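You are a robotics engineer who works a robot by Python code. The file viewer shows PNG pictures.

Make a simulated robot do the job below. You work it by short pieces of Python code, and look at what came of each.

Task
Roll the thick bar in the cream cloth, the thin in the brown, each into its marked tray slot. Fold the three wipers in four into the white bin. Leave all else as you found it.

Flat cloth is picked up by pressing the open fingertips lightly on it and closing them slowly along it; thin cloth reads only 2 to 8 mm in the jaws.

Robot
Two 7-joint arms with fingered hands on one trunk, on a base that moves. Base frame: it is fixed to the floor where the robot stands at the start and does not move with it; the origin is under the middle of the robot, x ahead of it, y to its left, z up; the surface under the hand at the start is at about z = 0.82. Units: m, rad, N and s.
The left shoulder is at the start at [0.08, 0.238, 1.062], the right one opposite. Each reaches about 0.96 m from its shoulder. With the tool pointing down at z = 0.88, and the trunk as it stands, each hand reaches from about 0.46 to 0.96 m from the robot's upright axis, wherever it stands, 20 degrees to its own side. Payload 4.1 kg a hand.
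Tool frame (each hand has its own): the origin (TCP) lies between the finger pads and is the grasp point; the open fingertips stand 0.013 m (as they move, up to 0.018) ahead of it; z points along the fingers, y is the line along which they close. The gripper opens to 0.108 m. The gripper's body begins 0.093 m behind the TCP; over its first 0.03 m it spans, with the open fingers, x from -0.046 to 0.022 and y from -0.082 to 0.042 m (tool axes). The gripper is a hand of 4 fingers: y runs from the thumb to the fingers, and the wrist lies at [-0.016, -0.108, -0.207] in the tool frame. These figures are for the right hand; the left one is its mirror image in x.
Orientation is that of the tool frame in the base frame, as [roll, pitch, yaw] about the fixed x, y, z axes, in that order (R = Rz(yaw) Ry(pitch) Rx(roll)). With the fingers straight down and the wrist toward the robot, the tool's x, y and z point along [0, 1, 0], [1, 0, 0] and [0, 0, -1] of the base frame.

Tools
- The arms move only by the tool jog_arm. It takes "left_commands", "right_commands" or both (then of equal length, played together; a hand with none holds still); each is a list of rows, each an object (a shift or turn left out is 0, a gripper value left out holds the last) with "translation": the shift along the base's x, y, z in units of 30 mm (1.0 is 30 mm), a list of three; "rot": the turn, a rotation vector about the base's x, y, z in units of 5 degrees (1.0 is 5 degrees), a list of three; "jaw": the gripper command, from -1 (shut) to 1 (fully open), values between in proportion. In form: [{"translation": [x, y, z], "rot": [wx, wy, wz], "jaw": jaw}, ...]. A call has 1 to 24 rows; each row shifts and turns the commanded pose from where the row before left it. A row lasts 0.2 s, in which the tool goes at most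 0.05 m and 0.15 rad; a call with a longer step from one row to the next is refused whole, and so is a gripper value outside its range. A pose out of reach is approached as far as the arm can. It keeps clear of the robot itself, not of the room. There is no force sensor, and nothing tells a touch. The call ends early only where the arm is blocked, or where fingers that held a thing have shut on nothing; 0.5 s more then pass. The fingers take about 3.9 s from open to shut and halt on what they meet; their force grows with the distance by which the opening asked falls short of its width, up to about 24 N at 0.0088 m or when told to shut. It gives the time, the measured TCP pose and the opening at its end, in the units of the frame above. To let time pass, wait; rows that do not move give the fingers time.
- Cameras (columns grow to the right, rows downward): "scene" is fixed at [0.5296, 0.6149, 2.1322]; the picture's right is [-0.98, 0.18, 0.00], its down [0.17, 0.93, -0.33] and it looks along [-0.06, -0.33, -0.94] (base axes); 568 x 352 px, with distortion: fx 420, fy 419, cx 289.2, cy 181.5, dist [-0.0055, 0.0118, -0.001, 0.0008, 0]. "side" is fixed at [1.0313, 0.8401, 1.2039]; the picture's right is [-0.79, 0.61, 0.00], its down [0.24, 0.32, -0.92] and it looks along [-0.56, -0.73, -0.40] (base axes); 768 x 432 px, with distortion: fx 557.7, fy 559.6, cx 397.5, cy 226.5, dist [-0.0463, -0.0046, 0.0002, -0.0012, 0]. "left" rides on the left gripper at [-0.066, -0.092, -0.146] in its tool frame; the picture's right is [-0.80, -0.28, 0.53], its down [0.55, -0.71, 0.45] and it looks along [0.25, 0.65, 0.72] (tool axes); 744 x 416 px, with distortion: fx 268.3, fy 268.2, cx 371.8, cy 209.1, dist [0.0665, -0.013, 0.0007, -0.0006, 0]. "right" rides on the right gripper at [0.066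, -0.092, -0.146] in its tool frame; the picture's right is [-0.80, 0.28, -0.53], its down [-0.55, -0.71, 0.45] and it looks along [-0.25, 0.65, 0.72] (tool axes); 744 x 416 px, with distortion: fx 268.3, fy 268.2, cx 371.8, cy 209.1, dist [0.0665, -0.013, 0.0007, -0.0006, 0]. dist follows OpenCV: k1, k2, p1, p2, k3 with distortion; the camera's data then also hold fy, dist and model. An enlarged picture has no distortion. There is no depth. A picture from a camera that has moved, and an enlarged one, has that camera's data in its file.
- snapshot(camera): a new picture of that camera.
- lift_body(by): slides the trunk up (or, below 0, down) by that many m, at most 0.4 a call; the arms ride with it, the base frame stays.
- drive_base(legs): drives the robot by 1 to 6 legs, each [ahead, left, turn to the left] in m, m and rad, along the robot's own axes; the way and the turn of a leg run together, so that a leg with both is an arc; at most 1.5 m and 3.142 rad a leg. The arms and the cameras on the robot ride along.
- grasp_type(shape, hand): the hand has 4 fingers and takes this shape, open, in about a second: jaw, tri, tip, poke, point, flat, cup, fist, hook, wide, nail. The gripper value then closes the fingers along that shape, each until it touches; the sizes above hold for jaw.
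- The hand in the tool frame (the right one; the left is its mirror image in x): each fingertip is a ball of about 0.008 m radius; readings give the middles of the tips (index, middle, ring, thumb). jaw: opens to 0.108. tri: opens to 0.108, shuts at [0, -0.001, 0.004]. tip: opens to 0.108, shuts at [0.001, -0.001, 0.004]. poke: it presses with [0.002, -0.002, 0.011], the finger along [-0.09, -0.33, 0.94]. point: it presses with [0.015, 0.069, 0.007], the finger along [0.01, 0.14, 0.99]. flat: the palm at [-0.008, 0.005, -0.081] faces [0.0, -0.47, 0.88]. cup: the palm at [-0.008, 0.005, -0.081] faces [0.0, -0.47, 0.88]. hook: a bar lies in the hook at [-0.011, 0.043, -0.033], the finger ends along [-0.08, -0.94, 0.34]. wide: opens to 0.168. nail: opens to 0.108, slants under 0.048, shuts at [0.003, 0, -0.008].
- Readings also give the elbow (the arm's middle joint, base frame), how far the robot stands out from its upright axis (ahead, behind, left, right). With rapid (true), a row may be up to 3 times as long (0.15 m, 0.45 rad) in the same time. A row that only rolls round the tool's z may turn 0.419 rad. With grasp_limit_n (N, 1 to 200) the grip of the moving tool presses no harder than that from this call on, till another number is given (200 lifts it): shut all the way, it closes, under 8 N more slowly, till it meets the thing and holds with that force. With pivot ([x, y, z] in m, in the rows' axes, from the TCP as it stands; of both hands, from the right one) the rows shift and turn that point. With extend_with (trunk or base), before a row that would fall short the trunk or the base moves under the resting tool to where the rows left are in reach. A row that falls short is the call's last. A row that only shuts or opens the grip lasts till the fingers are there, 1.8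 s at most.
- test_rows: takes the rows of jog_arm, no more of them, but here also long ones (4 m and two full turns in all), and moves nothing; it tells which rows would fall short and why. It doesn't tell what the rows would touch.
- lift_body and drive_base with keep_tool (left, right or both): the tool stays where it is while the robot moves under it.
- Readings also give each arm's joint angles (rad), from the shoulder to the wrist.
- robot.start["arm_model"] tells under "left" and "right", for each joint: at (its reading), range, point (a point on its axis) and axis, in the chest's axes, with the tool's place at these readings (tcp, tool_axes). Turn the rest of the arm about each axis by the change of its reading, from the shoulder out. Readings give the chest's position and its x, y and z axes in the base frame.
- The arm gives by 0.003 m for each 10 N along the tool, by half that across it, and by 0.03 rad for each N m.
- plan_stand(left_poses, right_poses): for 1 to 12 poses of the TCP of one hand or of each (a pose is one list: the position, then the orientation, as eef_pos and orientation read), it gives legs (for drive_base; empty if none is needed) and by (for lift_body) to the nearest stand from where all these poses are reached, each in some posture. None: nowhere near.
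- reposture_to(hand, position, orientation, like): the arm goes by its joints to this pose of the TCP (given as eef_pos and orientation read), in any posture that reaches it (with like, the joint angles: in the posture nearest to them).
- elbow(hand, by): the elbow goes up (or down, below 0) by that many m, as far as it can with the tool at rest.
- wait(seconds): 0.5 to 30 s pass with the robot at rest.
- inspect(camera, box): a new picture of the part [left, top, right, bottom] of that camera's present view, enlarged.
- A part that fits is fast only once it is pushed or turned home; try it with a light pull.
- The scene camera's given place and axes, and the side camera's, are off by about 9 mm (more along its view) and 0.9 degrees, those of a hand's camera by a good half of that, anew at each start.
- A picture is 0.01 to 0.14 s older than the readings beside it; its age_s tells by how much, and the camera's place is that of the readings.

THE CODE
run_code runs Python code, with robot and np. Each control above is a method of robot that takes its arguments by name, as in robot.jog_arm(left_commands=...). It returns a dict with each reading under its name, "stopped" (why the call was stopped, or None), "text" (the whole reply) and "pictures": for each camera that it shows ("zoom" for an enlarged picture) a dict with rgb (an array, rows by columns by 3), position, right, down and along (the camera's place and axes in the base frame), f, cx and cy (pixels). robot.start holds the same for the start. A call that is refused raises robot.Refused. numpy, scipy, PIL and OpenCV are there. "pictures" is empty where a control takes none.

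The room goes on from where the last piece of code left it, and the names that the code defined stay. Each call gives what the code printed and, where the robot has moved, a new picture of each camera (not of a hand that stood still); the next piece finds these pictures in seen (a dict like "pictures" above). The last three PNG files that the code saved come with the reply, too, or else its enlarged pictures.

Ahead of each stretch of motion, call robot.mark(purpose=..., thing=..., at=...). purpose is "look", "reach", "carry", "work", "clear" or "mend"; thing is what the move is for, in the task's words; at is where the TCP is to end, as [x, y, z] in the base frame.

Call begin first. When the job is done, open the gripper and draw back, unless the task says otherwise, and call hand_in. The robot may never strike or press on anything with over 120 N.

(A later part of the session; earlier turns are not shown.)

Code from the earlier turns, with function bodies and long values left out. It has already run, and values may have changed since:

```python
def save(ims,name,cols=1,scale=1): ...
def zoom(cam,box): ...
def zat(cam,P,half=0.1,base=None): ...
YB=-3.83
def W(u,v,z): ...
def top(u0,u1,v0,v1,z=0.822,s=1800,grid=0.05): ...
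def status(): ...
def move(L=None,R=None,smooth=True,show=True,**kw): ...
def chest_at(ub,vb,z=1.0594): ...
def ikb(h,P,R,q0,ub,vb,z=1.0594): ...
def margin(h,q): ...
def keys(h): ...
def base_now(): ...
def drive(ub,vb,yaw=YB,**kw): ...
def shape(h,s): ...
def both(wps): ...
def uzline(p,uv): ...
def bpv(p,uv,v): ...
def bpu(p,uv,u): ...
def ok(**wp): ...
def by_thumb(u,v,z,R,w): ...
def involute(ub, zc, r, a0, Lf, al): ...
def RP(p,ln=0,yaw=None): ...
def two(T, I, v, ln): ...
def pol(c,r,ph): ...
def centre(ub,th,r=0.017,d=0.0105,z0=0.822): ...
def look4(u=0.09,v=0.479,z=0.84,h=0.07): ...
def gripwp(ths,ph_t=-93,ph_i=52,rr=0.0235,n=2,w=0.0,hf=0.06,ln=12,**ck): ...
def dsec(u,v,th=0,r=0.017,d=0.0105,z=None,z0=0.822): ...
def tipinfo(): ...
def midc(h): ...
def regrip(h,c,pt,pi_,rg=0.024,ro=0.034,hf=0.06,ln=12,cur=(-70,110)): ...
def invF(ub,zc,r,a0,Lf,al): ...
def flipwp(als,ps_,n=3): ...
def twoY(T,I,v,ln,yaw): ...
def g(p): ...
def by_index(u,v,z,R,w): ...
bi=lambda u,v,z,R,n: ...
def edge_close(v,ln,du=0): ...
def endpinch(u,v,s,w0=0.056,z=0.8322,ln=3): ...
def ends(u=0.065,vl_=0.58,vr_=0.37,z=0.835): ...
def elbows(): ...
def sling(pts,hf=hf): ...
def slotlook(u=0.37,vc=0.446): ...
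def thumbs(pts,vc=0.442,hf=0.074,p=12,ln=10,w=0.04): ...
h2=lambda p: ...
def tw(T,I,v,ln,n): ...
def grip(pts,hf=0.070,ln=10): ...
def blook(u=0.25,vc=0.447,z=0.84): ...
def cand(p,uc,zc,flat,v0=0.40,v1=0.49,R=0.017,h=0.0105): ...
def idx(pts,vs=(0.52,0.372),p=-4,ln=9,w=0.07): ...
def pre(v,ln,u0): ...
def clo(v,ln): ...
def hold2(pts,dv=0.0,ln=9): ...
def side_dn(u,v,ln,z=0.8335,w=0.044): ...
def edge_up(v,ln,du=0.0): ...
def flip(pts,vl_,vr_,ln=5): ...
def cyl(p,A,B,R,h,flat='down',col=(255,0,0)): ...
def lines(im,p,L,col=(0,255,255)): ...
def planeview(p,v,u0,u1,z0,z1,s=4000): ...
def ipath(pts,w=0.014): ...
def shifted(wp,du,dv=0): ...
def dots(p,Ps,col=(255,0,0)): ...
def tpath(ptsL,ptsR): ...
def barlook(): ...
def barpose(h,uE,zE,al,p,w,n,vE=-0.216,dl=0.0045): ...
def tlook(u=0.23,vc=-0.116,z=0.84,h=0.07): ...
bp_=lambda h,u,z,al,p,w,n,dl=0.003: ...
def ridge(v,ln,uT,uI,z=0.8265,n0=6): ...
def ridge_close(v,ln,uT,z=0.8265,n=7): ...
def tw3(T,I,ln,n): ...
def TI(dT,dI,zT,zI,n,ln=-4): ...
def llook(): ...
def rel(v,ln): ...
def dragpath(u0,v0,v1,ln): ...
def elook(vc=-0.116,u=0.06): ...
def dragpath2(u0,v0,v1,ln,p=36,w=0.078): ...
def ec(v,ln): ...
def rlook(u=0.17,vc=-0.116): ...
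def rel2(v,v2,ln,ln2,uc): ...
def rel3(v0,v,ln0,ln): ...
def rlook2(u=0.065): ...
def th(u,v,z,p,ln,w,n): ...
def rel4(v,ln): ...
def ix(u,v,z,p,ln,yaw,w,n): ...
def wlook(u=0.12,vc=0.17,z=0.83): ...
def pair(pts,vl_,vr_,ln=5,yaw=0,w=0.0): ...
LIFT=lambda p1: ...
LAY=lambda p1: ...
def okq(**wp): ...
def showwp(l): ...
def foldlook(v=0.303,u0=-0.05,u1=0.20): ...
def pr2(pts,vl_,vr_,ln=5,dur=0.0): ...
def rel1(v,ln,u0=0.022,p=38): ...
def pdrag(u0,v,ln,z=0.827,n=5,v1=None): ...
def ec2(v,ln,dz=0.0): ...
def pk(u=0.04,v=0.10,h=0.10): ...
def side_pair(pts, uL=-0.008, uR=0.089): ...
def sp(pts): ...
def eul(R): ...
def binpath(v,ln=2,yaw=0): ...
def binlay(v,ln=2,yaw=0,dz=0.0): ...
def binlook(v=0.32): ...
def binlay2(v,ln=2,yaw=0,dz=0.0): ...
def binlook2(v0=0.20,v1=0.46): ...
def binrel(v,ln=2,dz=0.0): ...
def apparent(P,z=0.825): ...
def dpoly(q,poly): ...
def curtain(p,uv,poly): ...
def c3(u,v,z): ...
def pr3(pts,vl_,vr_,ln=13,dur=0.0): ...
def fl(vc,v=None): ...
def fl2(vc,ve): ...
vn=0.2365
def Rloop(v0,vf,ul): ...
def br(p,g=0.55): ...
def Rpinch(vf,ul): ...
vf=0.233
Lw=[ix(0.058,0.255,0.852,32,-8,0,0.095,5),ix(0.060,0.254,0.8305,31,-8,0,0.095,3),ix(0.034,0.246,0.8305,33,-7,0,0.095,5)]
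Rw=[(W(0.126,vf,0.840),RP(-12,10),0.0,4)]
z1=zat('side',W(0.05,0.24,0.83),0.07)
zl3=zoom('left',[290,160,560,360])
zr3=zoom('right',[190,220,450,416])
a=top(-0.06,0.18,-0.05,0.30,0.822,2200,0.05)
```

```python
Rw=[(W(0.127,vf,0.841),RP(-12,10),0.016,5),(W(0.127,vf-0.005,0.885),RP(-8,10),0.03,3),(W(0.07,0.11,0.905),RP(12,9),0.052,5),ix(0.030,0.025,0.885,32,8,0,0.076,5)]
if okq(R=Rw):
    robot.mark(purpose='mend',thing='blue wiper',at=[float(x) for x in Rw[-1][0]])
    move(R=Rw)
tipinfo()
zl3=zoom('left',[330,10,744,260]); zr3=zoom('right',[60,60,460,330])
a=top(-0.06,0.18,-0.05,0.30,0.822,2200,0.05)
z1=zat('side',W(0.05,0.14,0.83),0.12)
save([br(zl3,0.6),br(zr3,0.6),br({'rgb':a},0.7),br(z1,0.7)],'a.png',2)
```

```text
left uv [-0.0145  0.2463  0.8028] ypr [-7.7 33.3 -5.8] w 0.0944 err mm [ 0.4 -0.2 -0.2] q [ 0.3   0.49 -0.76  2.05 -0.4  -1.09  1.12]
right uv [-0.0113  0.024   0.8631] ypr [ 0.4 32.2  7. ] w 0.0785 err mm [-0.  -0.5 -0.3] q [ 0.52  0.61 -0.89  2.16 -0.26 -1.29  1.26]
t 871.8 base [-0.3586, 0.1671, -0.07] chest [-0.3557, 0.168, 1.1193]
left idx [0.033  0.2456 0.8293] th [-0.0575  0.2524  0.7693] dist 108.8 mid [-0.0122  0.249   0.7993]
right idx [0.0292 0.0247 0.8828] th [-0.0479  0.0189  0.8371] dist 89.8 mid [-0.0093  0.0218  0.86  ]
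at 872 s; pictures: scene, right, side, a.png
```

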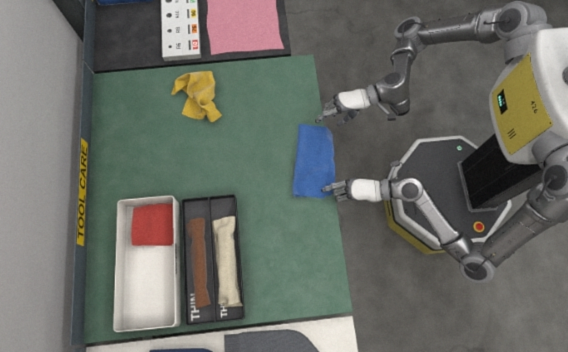

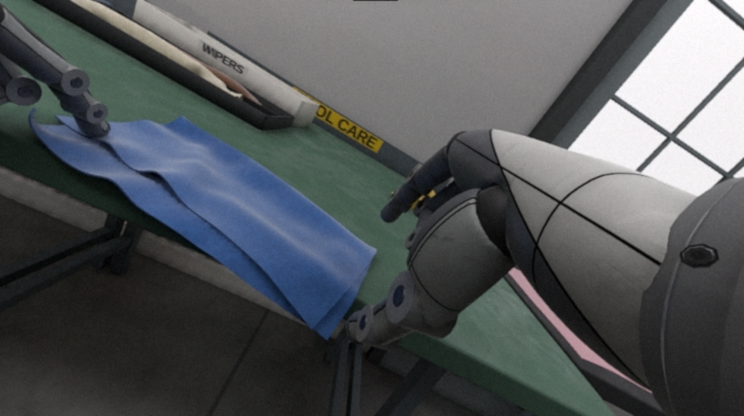

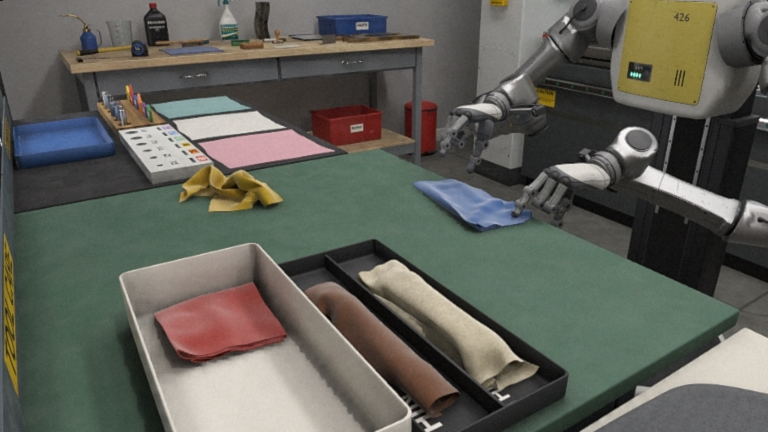

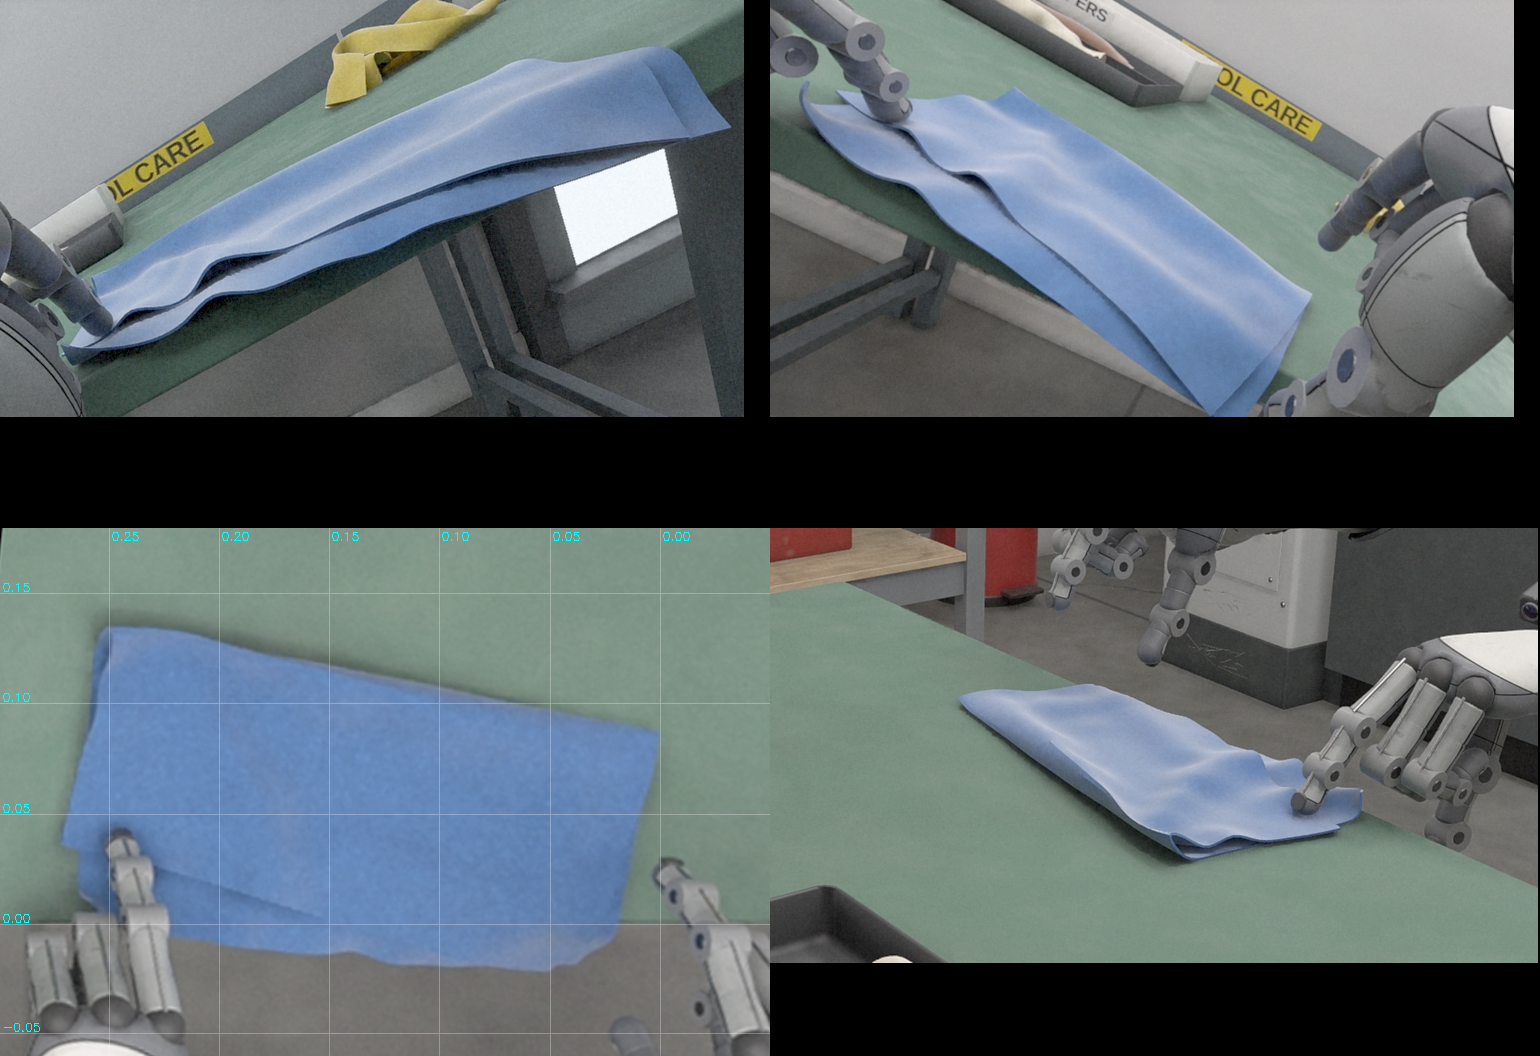

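```python
Lw=[ix(0.038,0.255,0.842,33,-7,0,0.095,2),ix(0.043,0.2645,0.838,33,-7,0,0.095,2),ix(0.043,0.2645,0.8262,33,-7,0,0.095,2),ix(0.018,0.2665,0.8262,34,-7,0,0.095,5)]
if okq(L=Lw):
    robot.mark(purpose='mend',thing='blue wiper',at=[float(x) for x in Lw[-1][0]])
    move(L=Lw)
tipinfo()
def lk3():
    zl3=zoom('left',[300,130,560,320]); zr3=zoom('right',[0,60,260,250])
    a=top(-0.06,0.18,-0.02,0.32,0.822,2200,0.05)
    z1=zat('side',W(0.05,0.24,0.83),0.07)
    save([br(zl3,0.6),br(zr3,0.6),br({'rgb':a},0.7),br(z1,0.7)],'a.png',2)
lk3()
```

```text
left uv [-0.0303  0.2664  0.7997] ypr [-7.8 34.5 -5.8] w 0.0959 err mm [ 0.1 -0.6  1.9] q [ 0.23  0.53 -0.74  2.09 -0.44 -1.04  1.13]
right uv [-0.0117  0.0238  0.8634] ypr [ 0.4 32.2  7. ] w 0.0788 err mm [-0.4 -0.7  0. ] q [ 0.52  0.61 -0.89  2.15 -0.26 -1.29  1.26]
t 874.7 base [-0.3586, 0.1671, -0.07] chest [-0.3566, 0.1678, 1.119]
left idx [0.0183 0.2653 0.8277] th [-0.0726  0.2725  0.7653] dist 110.5 mid [-0.0272  0.2689  0.7965]
right idx [0.0288 0.0244 0.8831] th [-0.0483  0.0186  0.8374] dist 89.8 mid [-0.0098  0.0215  0.8602]
at 875 s; pictures: scene, left, side, a.png
```

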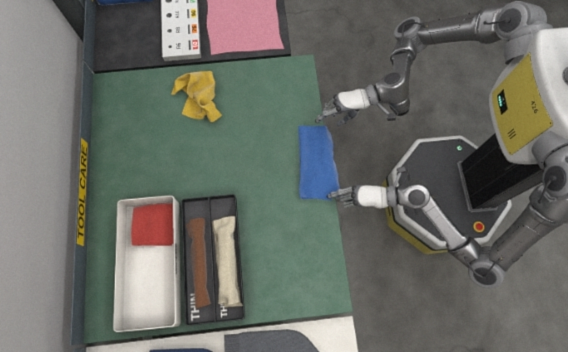

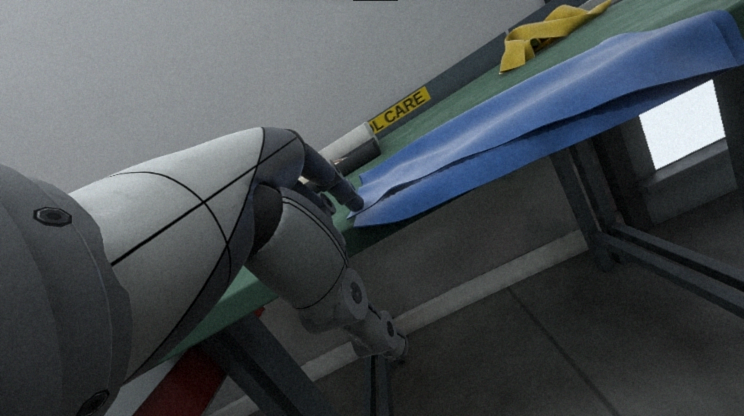

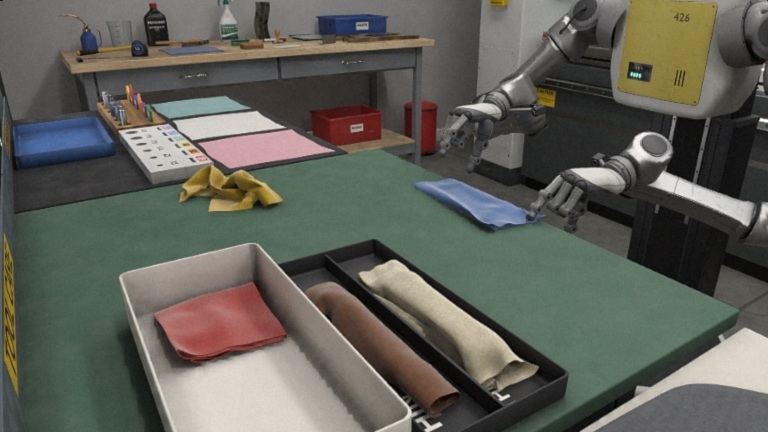

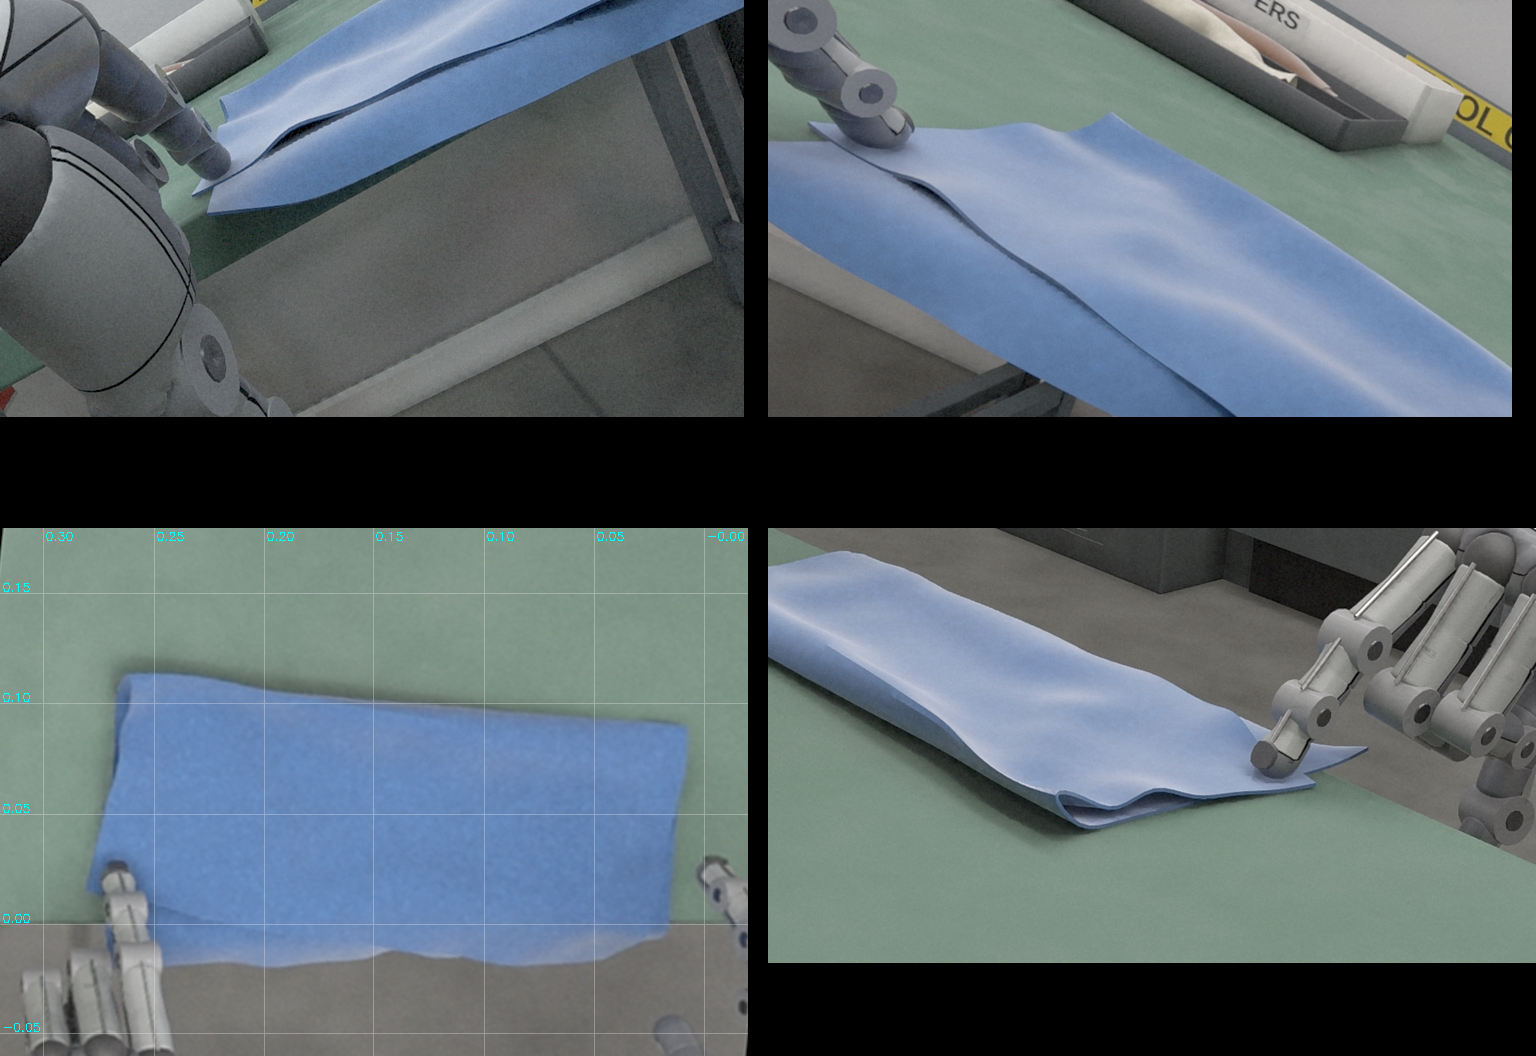

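```python
vn=0.256
Lw=[ix(0.022,0.262,0.842,34,-7,0,0.09,2),ix(0.030,vn,0.840,36,-6,0,0.082,2),ix(0.030,vn,0.827,38,-6,0,0.078,2),ix(0.006,vn,0.827,38,-6,0,0.078,5),ix(-0.002,vn,0.828,42,-6,0,0.074,2),ix(-0.002,vn,0.828,52,-6,0,0.06,5)]
vf=0.243
Rw=[ix(0.065,0.08,0.900,18,7,0,0.056,5),ix(0.10,vf-0.045,0.892,0,8,0,0.03,8),ix(0.096,vf,0.860,-7,8,0,0.026,5)]
wp=dict(L=Lw,R=Rw)
if okq(**wp):
    robot.mark(purpose='mend',thing='blue wiper',at=[float(x) for x in Lw[-1][0]])
    move(**wp)
tipinfo()
def lk4(v=0.26):
    zl3=zoom('left',[290,170,560,370]); zr3=zoom('right',[190,220,450,416])
    a=top(-0.06,0.18,-0.02,0.32,0.822,2200,0.05)
    z1=zat('side',W(0.04,v,0.83),0.07)
    save([br(zl3,0.55),br(zr3,0.7),br({'rgb':a},0.7),br(z1,0.7)],'a.png',2)
lk4()
```

```text
left uv [-0.0293  0.257   0.8007] ypr [-8.4 52.2 -3.7] w 0.062 err mm [-0.8  0.7  0.8] q [ 0.1   0.44 -0.68  1.91 -1.01 -0.72  1.44]
right uv [0.0756 0.2425 0.8661] ypr [-4.9 -7.2  7.8] w 0.0277 err mm [ 0.5 -0.  -0.1] q [ 1.15  0.12 -0.86  1.35  0.56 -1.55  1.2 ]
t 879.0 base [-0.3586, 0.1671, -0.07] chest [-0.3556, 0.169, 1.119]
left idx [-0.0024  0.2574  0.8285] th [-0.0488  0.2598  0.7705] dist 74.3 mid [-0.0256  0.2586  0.7995]
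right idx [0.0958 0.2428 0.86  ] th [0.0535 0.2417 0.8653] dist 42.6 mid [0.0746 0.2422 0.8626]
at 879 s; pictures: scene, right, left, side, a.png
```

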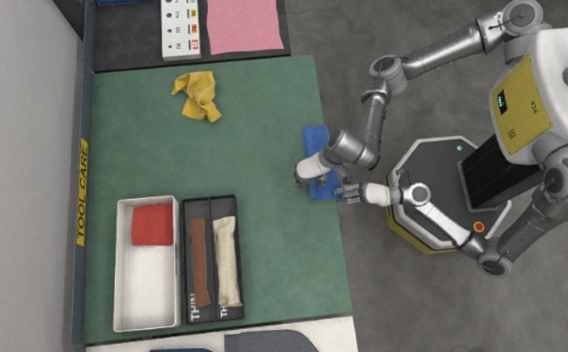

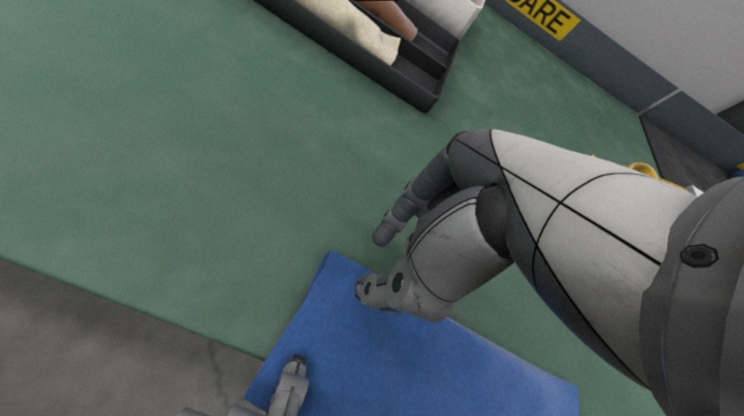

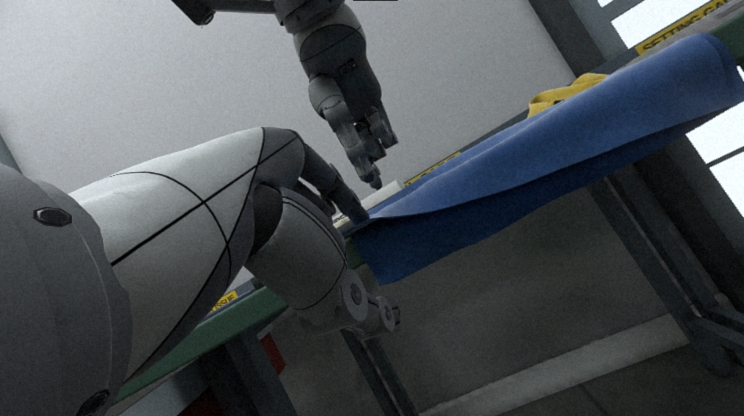

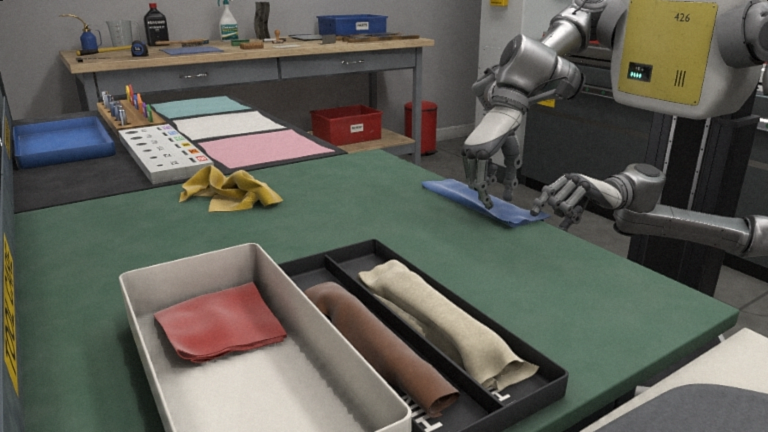

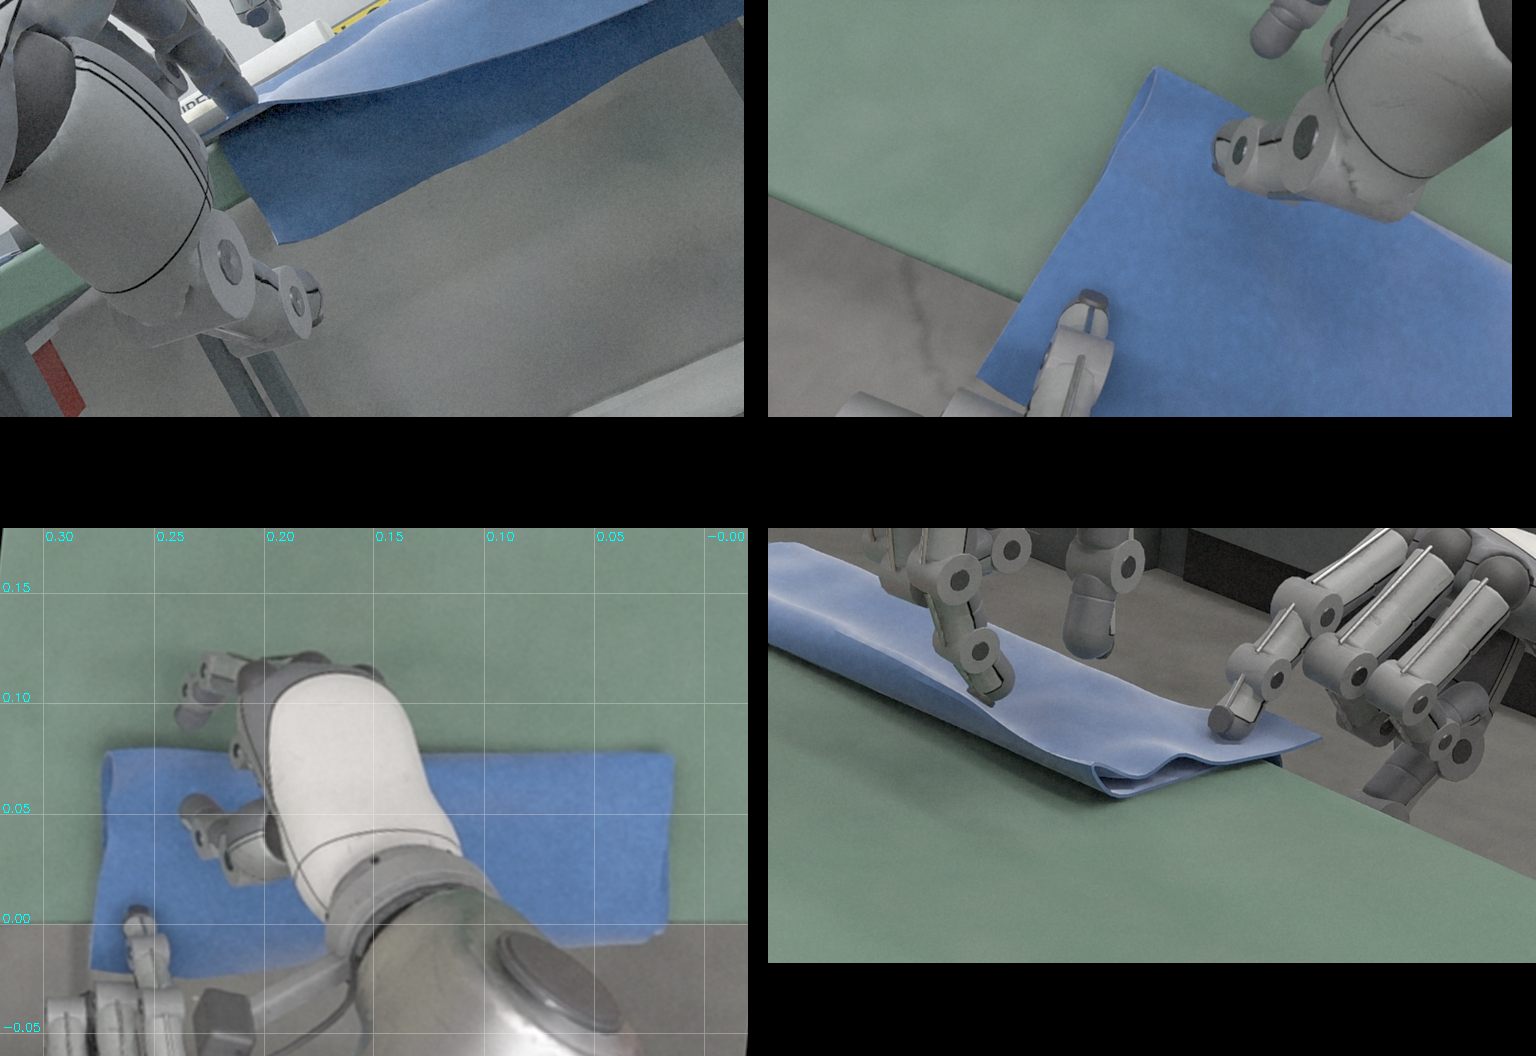

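```python
vf=0.251; ul=0.079
Rw=[ix(ul+0.013,vf,0.845,-8,8,0,0.026,2),ix(ul+0.012,vf,0.8298,-9,8,0,0.026,2),ix(ul+0.003,vf,0.8298,-11,8,0,0.012,3),(W(ul-0.014,vf,0.8365),RP(-12,8),0.0,3),(None,None,0.0,3)]
Lw=[(None,None,0.06,9),tw((-0.036,0.786),(-0.003,0.830),0.257,-6,3),tw((-0.022,0.805),(-0.005,0.832),0.257,-6,4),(W(-0.013,0.257,0.8275),RP(55,-6),0.004,2),(W(-0.013,0.257,0.830),RP(55,-6),0.0,1),(None,None,0.0,3)]
wp=dict(L=Lw,R=Rw)
if okq(**wp): move(**wp)
tipinfo()
lk4()
```

```text
left uv [-0.0136  0.2574  0.8299] ypr [-8.8 55.3 -3.6] w 0.0 err mm [-0.6  0.4 -0.1] q [ 0.14  0.43 -0.65  1.92 -1.01 -0.7   1.42]
right uv [0.0658 0.2511 0.8366] ypr [ -5.4 -12.    7.7] w 0.0018 err mm [0.8 0.  0.1] q [ 1.13  0.09 -0.86  1.28  0.6  -1.54  1.18]
t 884.3 base [-0.3586, 0.1671, -0.07] chest [-0.3553, 0.169, 1.119]
left idx [-0.006   0.2545  0.8325] th [-0.015   0.2562  0.8202] dist 15.3 mid [-0.0105  0.2553  0.8264]
right idx [0.071  0.2543 0.8327] th [0.0566 0.2527 0.8367] dist 15.0 mid [0.0638 0.2535 0.8347]
at 885 s; pictures: scene, right, left, side, a.png
```

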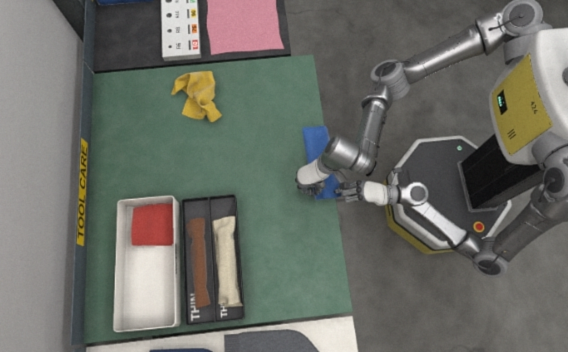

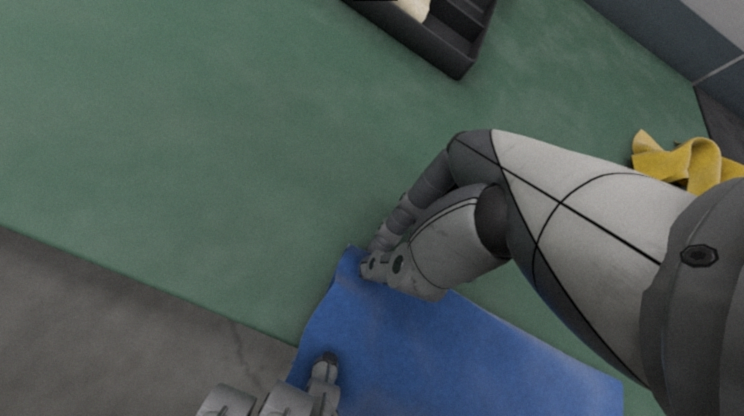

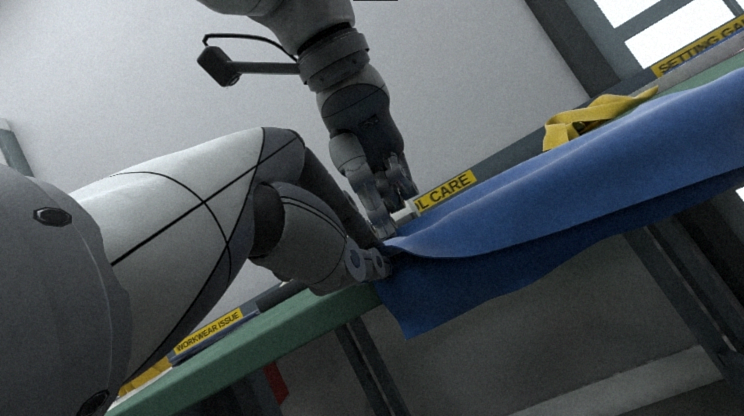

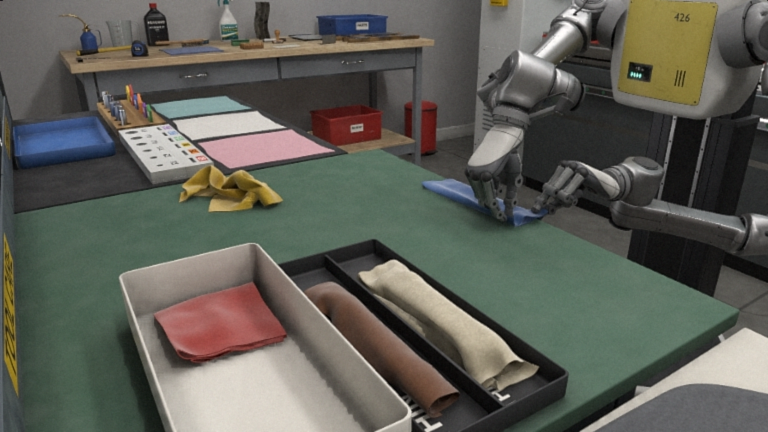

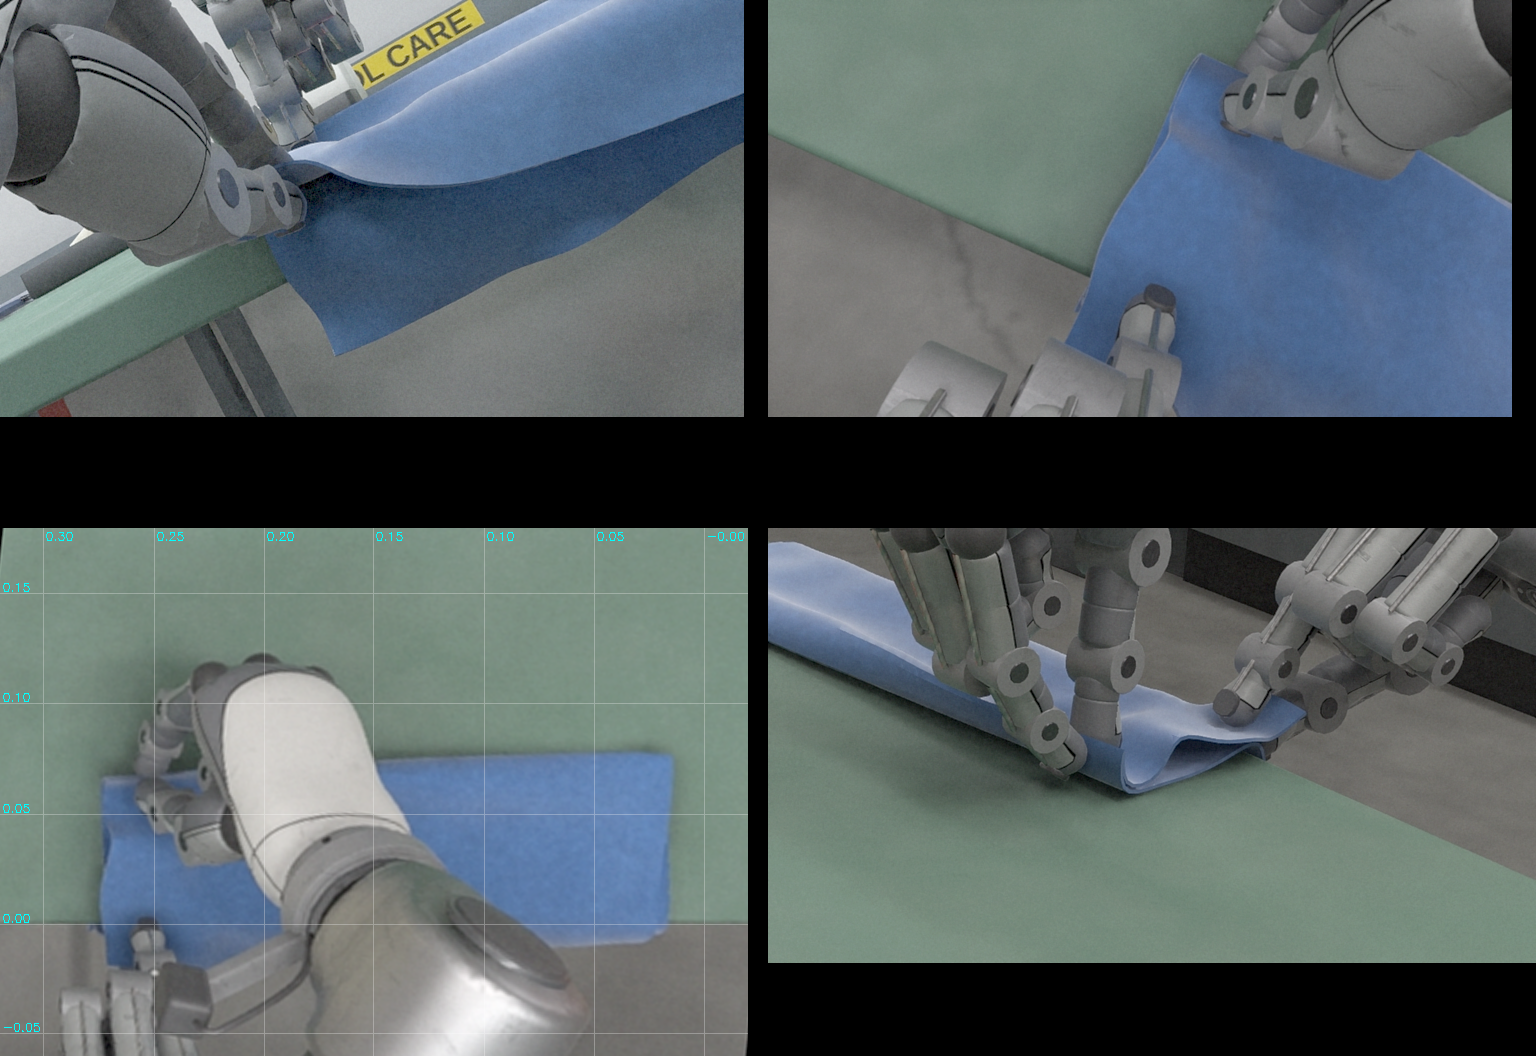

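```python
Lw=[(W(-0.005,0.260,0.855),RP(50,-6),0.0,2),(W(0.030,0.275,0.872),RP(44,-6),0.0,3),(W(0.058,0.288,0.853),RP(40,-6),0.0,3)]
Rw=[(W(0.085,0.254,0.860),RP(-9,8),0.0,2),(W(0.122,0.269,0.872),RP(-7,8),0.0,3),(W(0.151,0.282,0.841),RP(-7,8),0.0,3)]
wp=dict(L=Lw,R=Rw)
if okq(**wp): move(**wp)
tipinfo()
def lk5(u=0.08,v=0.28):
    zl3=zoom('left',[290,170,560,370]); zr3=zoom('right',[190,220,450,416])
    a=top(-0.04,0.20,v-0.28,v+0.06,0.822,2200,0.05)
    z1=zat('side',W(u,v,0.83),0.07)
    save([br(zl3,0.55),br(zr3,0.7),br({'rgb':a},0.7),br(z1,0.7)],'a.png',2)
lk5(0.08,0.29)
```

```text
left uv [0.0586 0.2885 0.8521] ypr [-7.8 40.  -4.9] w 0.0 err mm [ 0.6  0.4 -0.9] q [ 0.4   0.56 -0.66  1.94 -0.36 -0.95  1.13]
right uv [0.1522 0.2826 0.8402] ypr [-4.8 -7.5  7.8] w 0.0013 err mm [ 1.2  0.5 -0.8] q [ 1.37 -0.05 -0.96  0.72  0.73 -1.2   1.06]
t 887.4 base [-0.3586, 0.1671, -0.07] chest [-0.3543, 0.1696, 1.119]
left idx [0.0662 0.2853 0.852 ] th [0.0546 0.2872 0.8431] dist 14.7 mid [0.0604 0.2862 0.8476]
right idx [0.1575 0.2854 0.8362] th [0.143  0.2842 0.8396] dist 14.9 mid [0.1502 0.2848 0.8379]
at 889 s; pictures: scene, right, left, side, a.png
```

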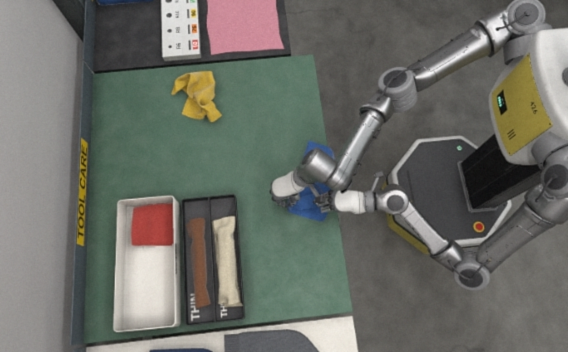

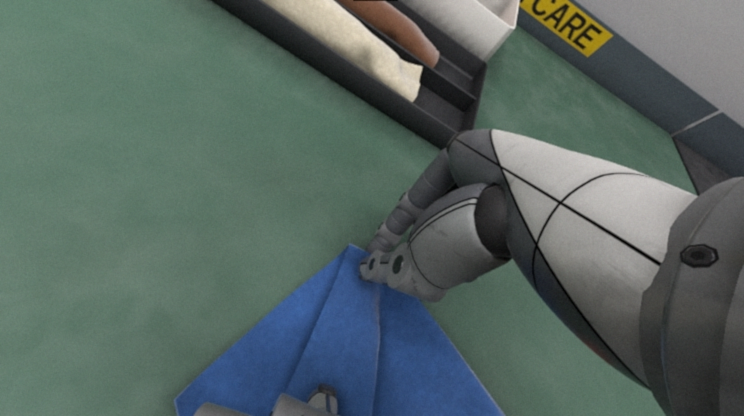

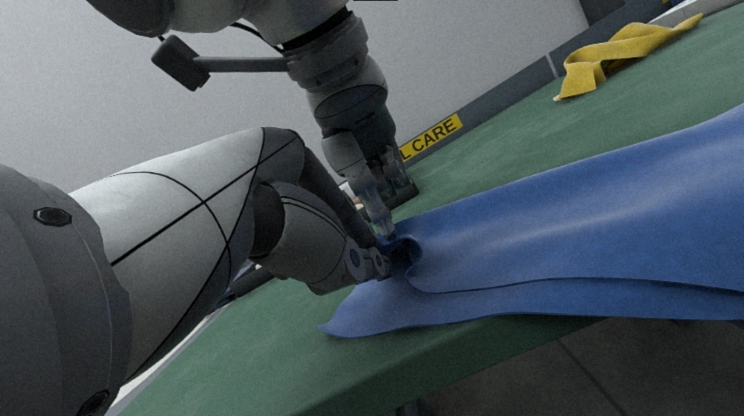

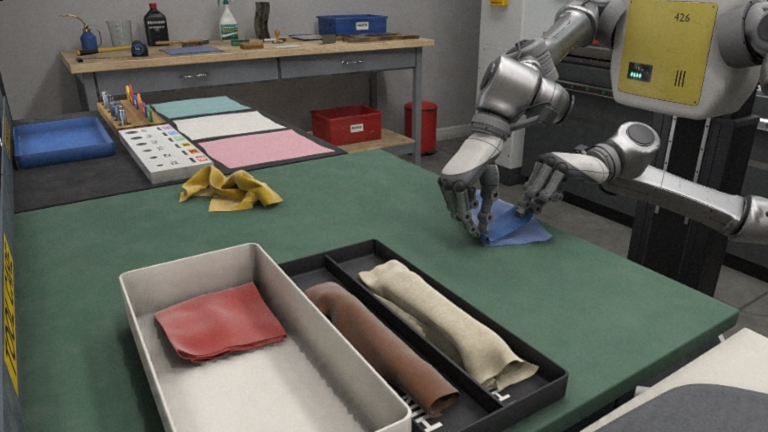

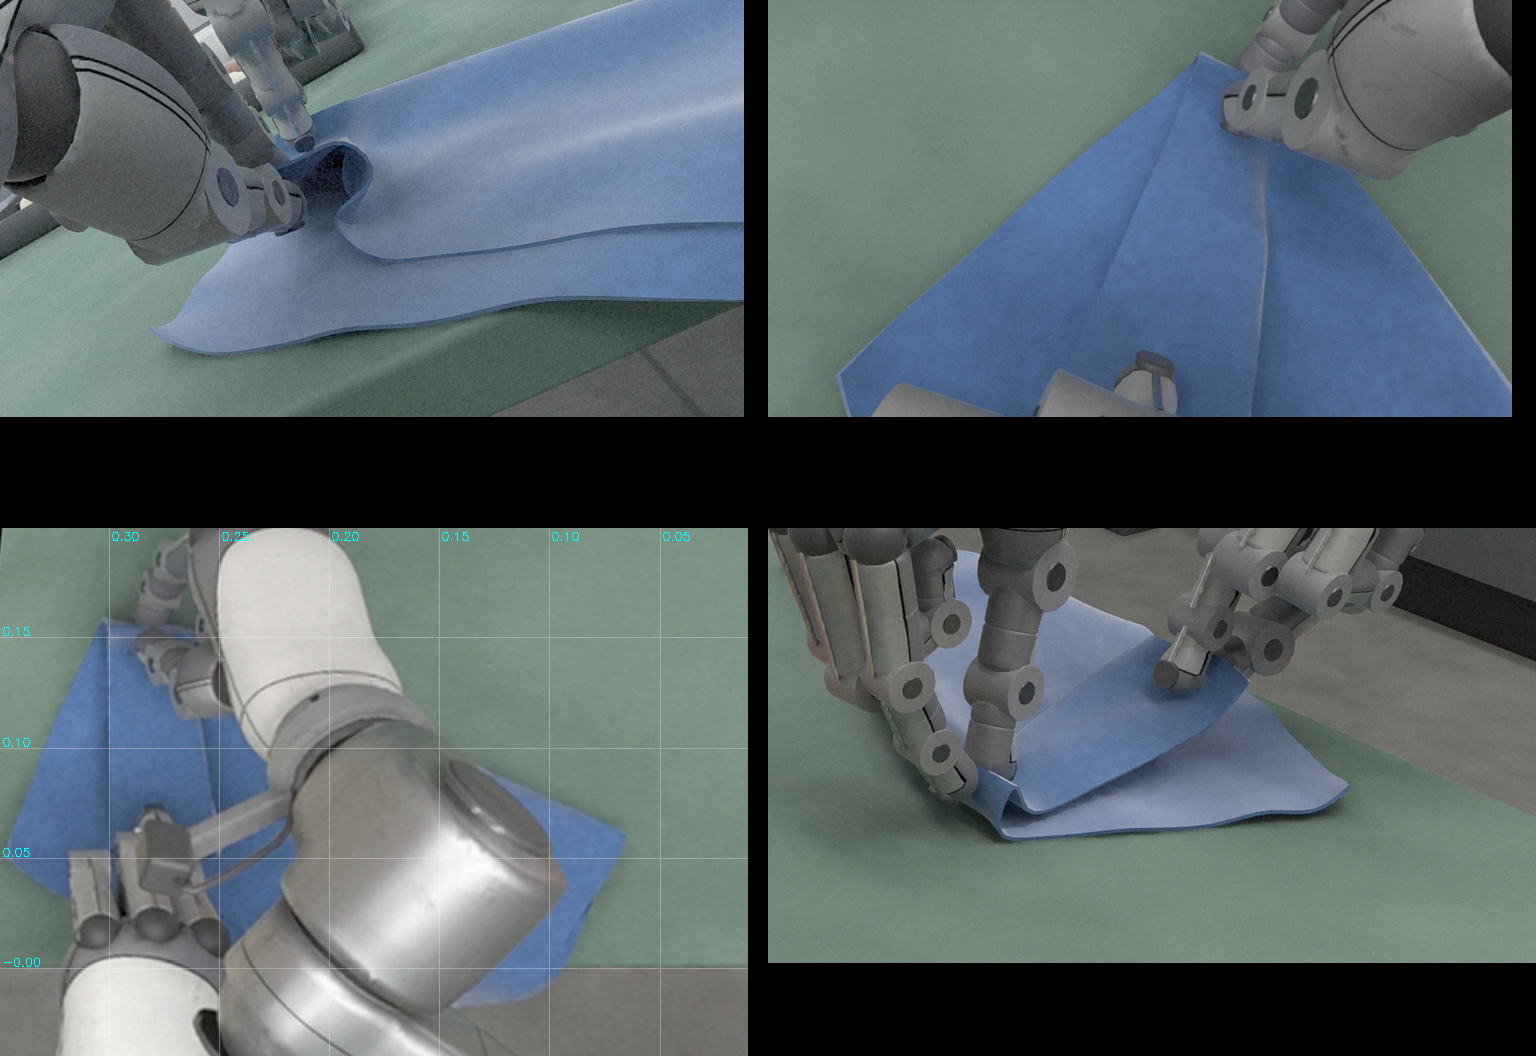

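```python
Lw=[(W(0.062,0.310,0.856),RP(39,-6,YB-8),0.0,3),(W(0.063,0.320,0.854),RP(38,-6,YB-13),0.0,3),(W(0.051,0.324,0.848),RP(37,-6,YB-15),0.0,4)]
Rw=[(W(0.151,0.282,0.841),RP(-7,8),0.0,2),(W(0.153,0.282,0.843),RP(-7,8),0.018,5),(W(0.150,0.275,0.875),RP(-6,8),0.026,3)]
wp=dict(L=Lw,R=Rw)
if okq(**wp): move(**wp)
tipinfo()
lk5(0.08,0.31)
```

```text
left uv [0.0505 0.3245 0.8476] ypr [-22.6  37.3  -4.7] w 0.0 err mm [-0.4  0.5 -0.4] q [ 0.39  0.82 -0.67  1.97 -0.04 -0.63  1.05]
right uv [0.15   0.2747 0.8754] ypr [-4.7 -6.2  7.7] w 0.0244 err mm [-0.  -0.3  0.4] q [ 1.4   0.04 -1.03  0.87  0.79 -1.26  1.13]
t 892.6 base [-0.3586, 0.1671, -0.07] chest [-0.3545, 0.1696, 1.12]
left idx [0.0566 0.32   0.8475] th [0.0456 0.3246 0.84  ] dist 14.1 mid [0.0511 0.3223 0.8438]
right idx [0.1693 0.2747 0.8689] th [0.1287 0.274  0.8743] dist 41.0 mid [0.149  0.2744 0.8716]
at 893 s; pictures: scene, right, left, side, a.png
```

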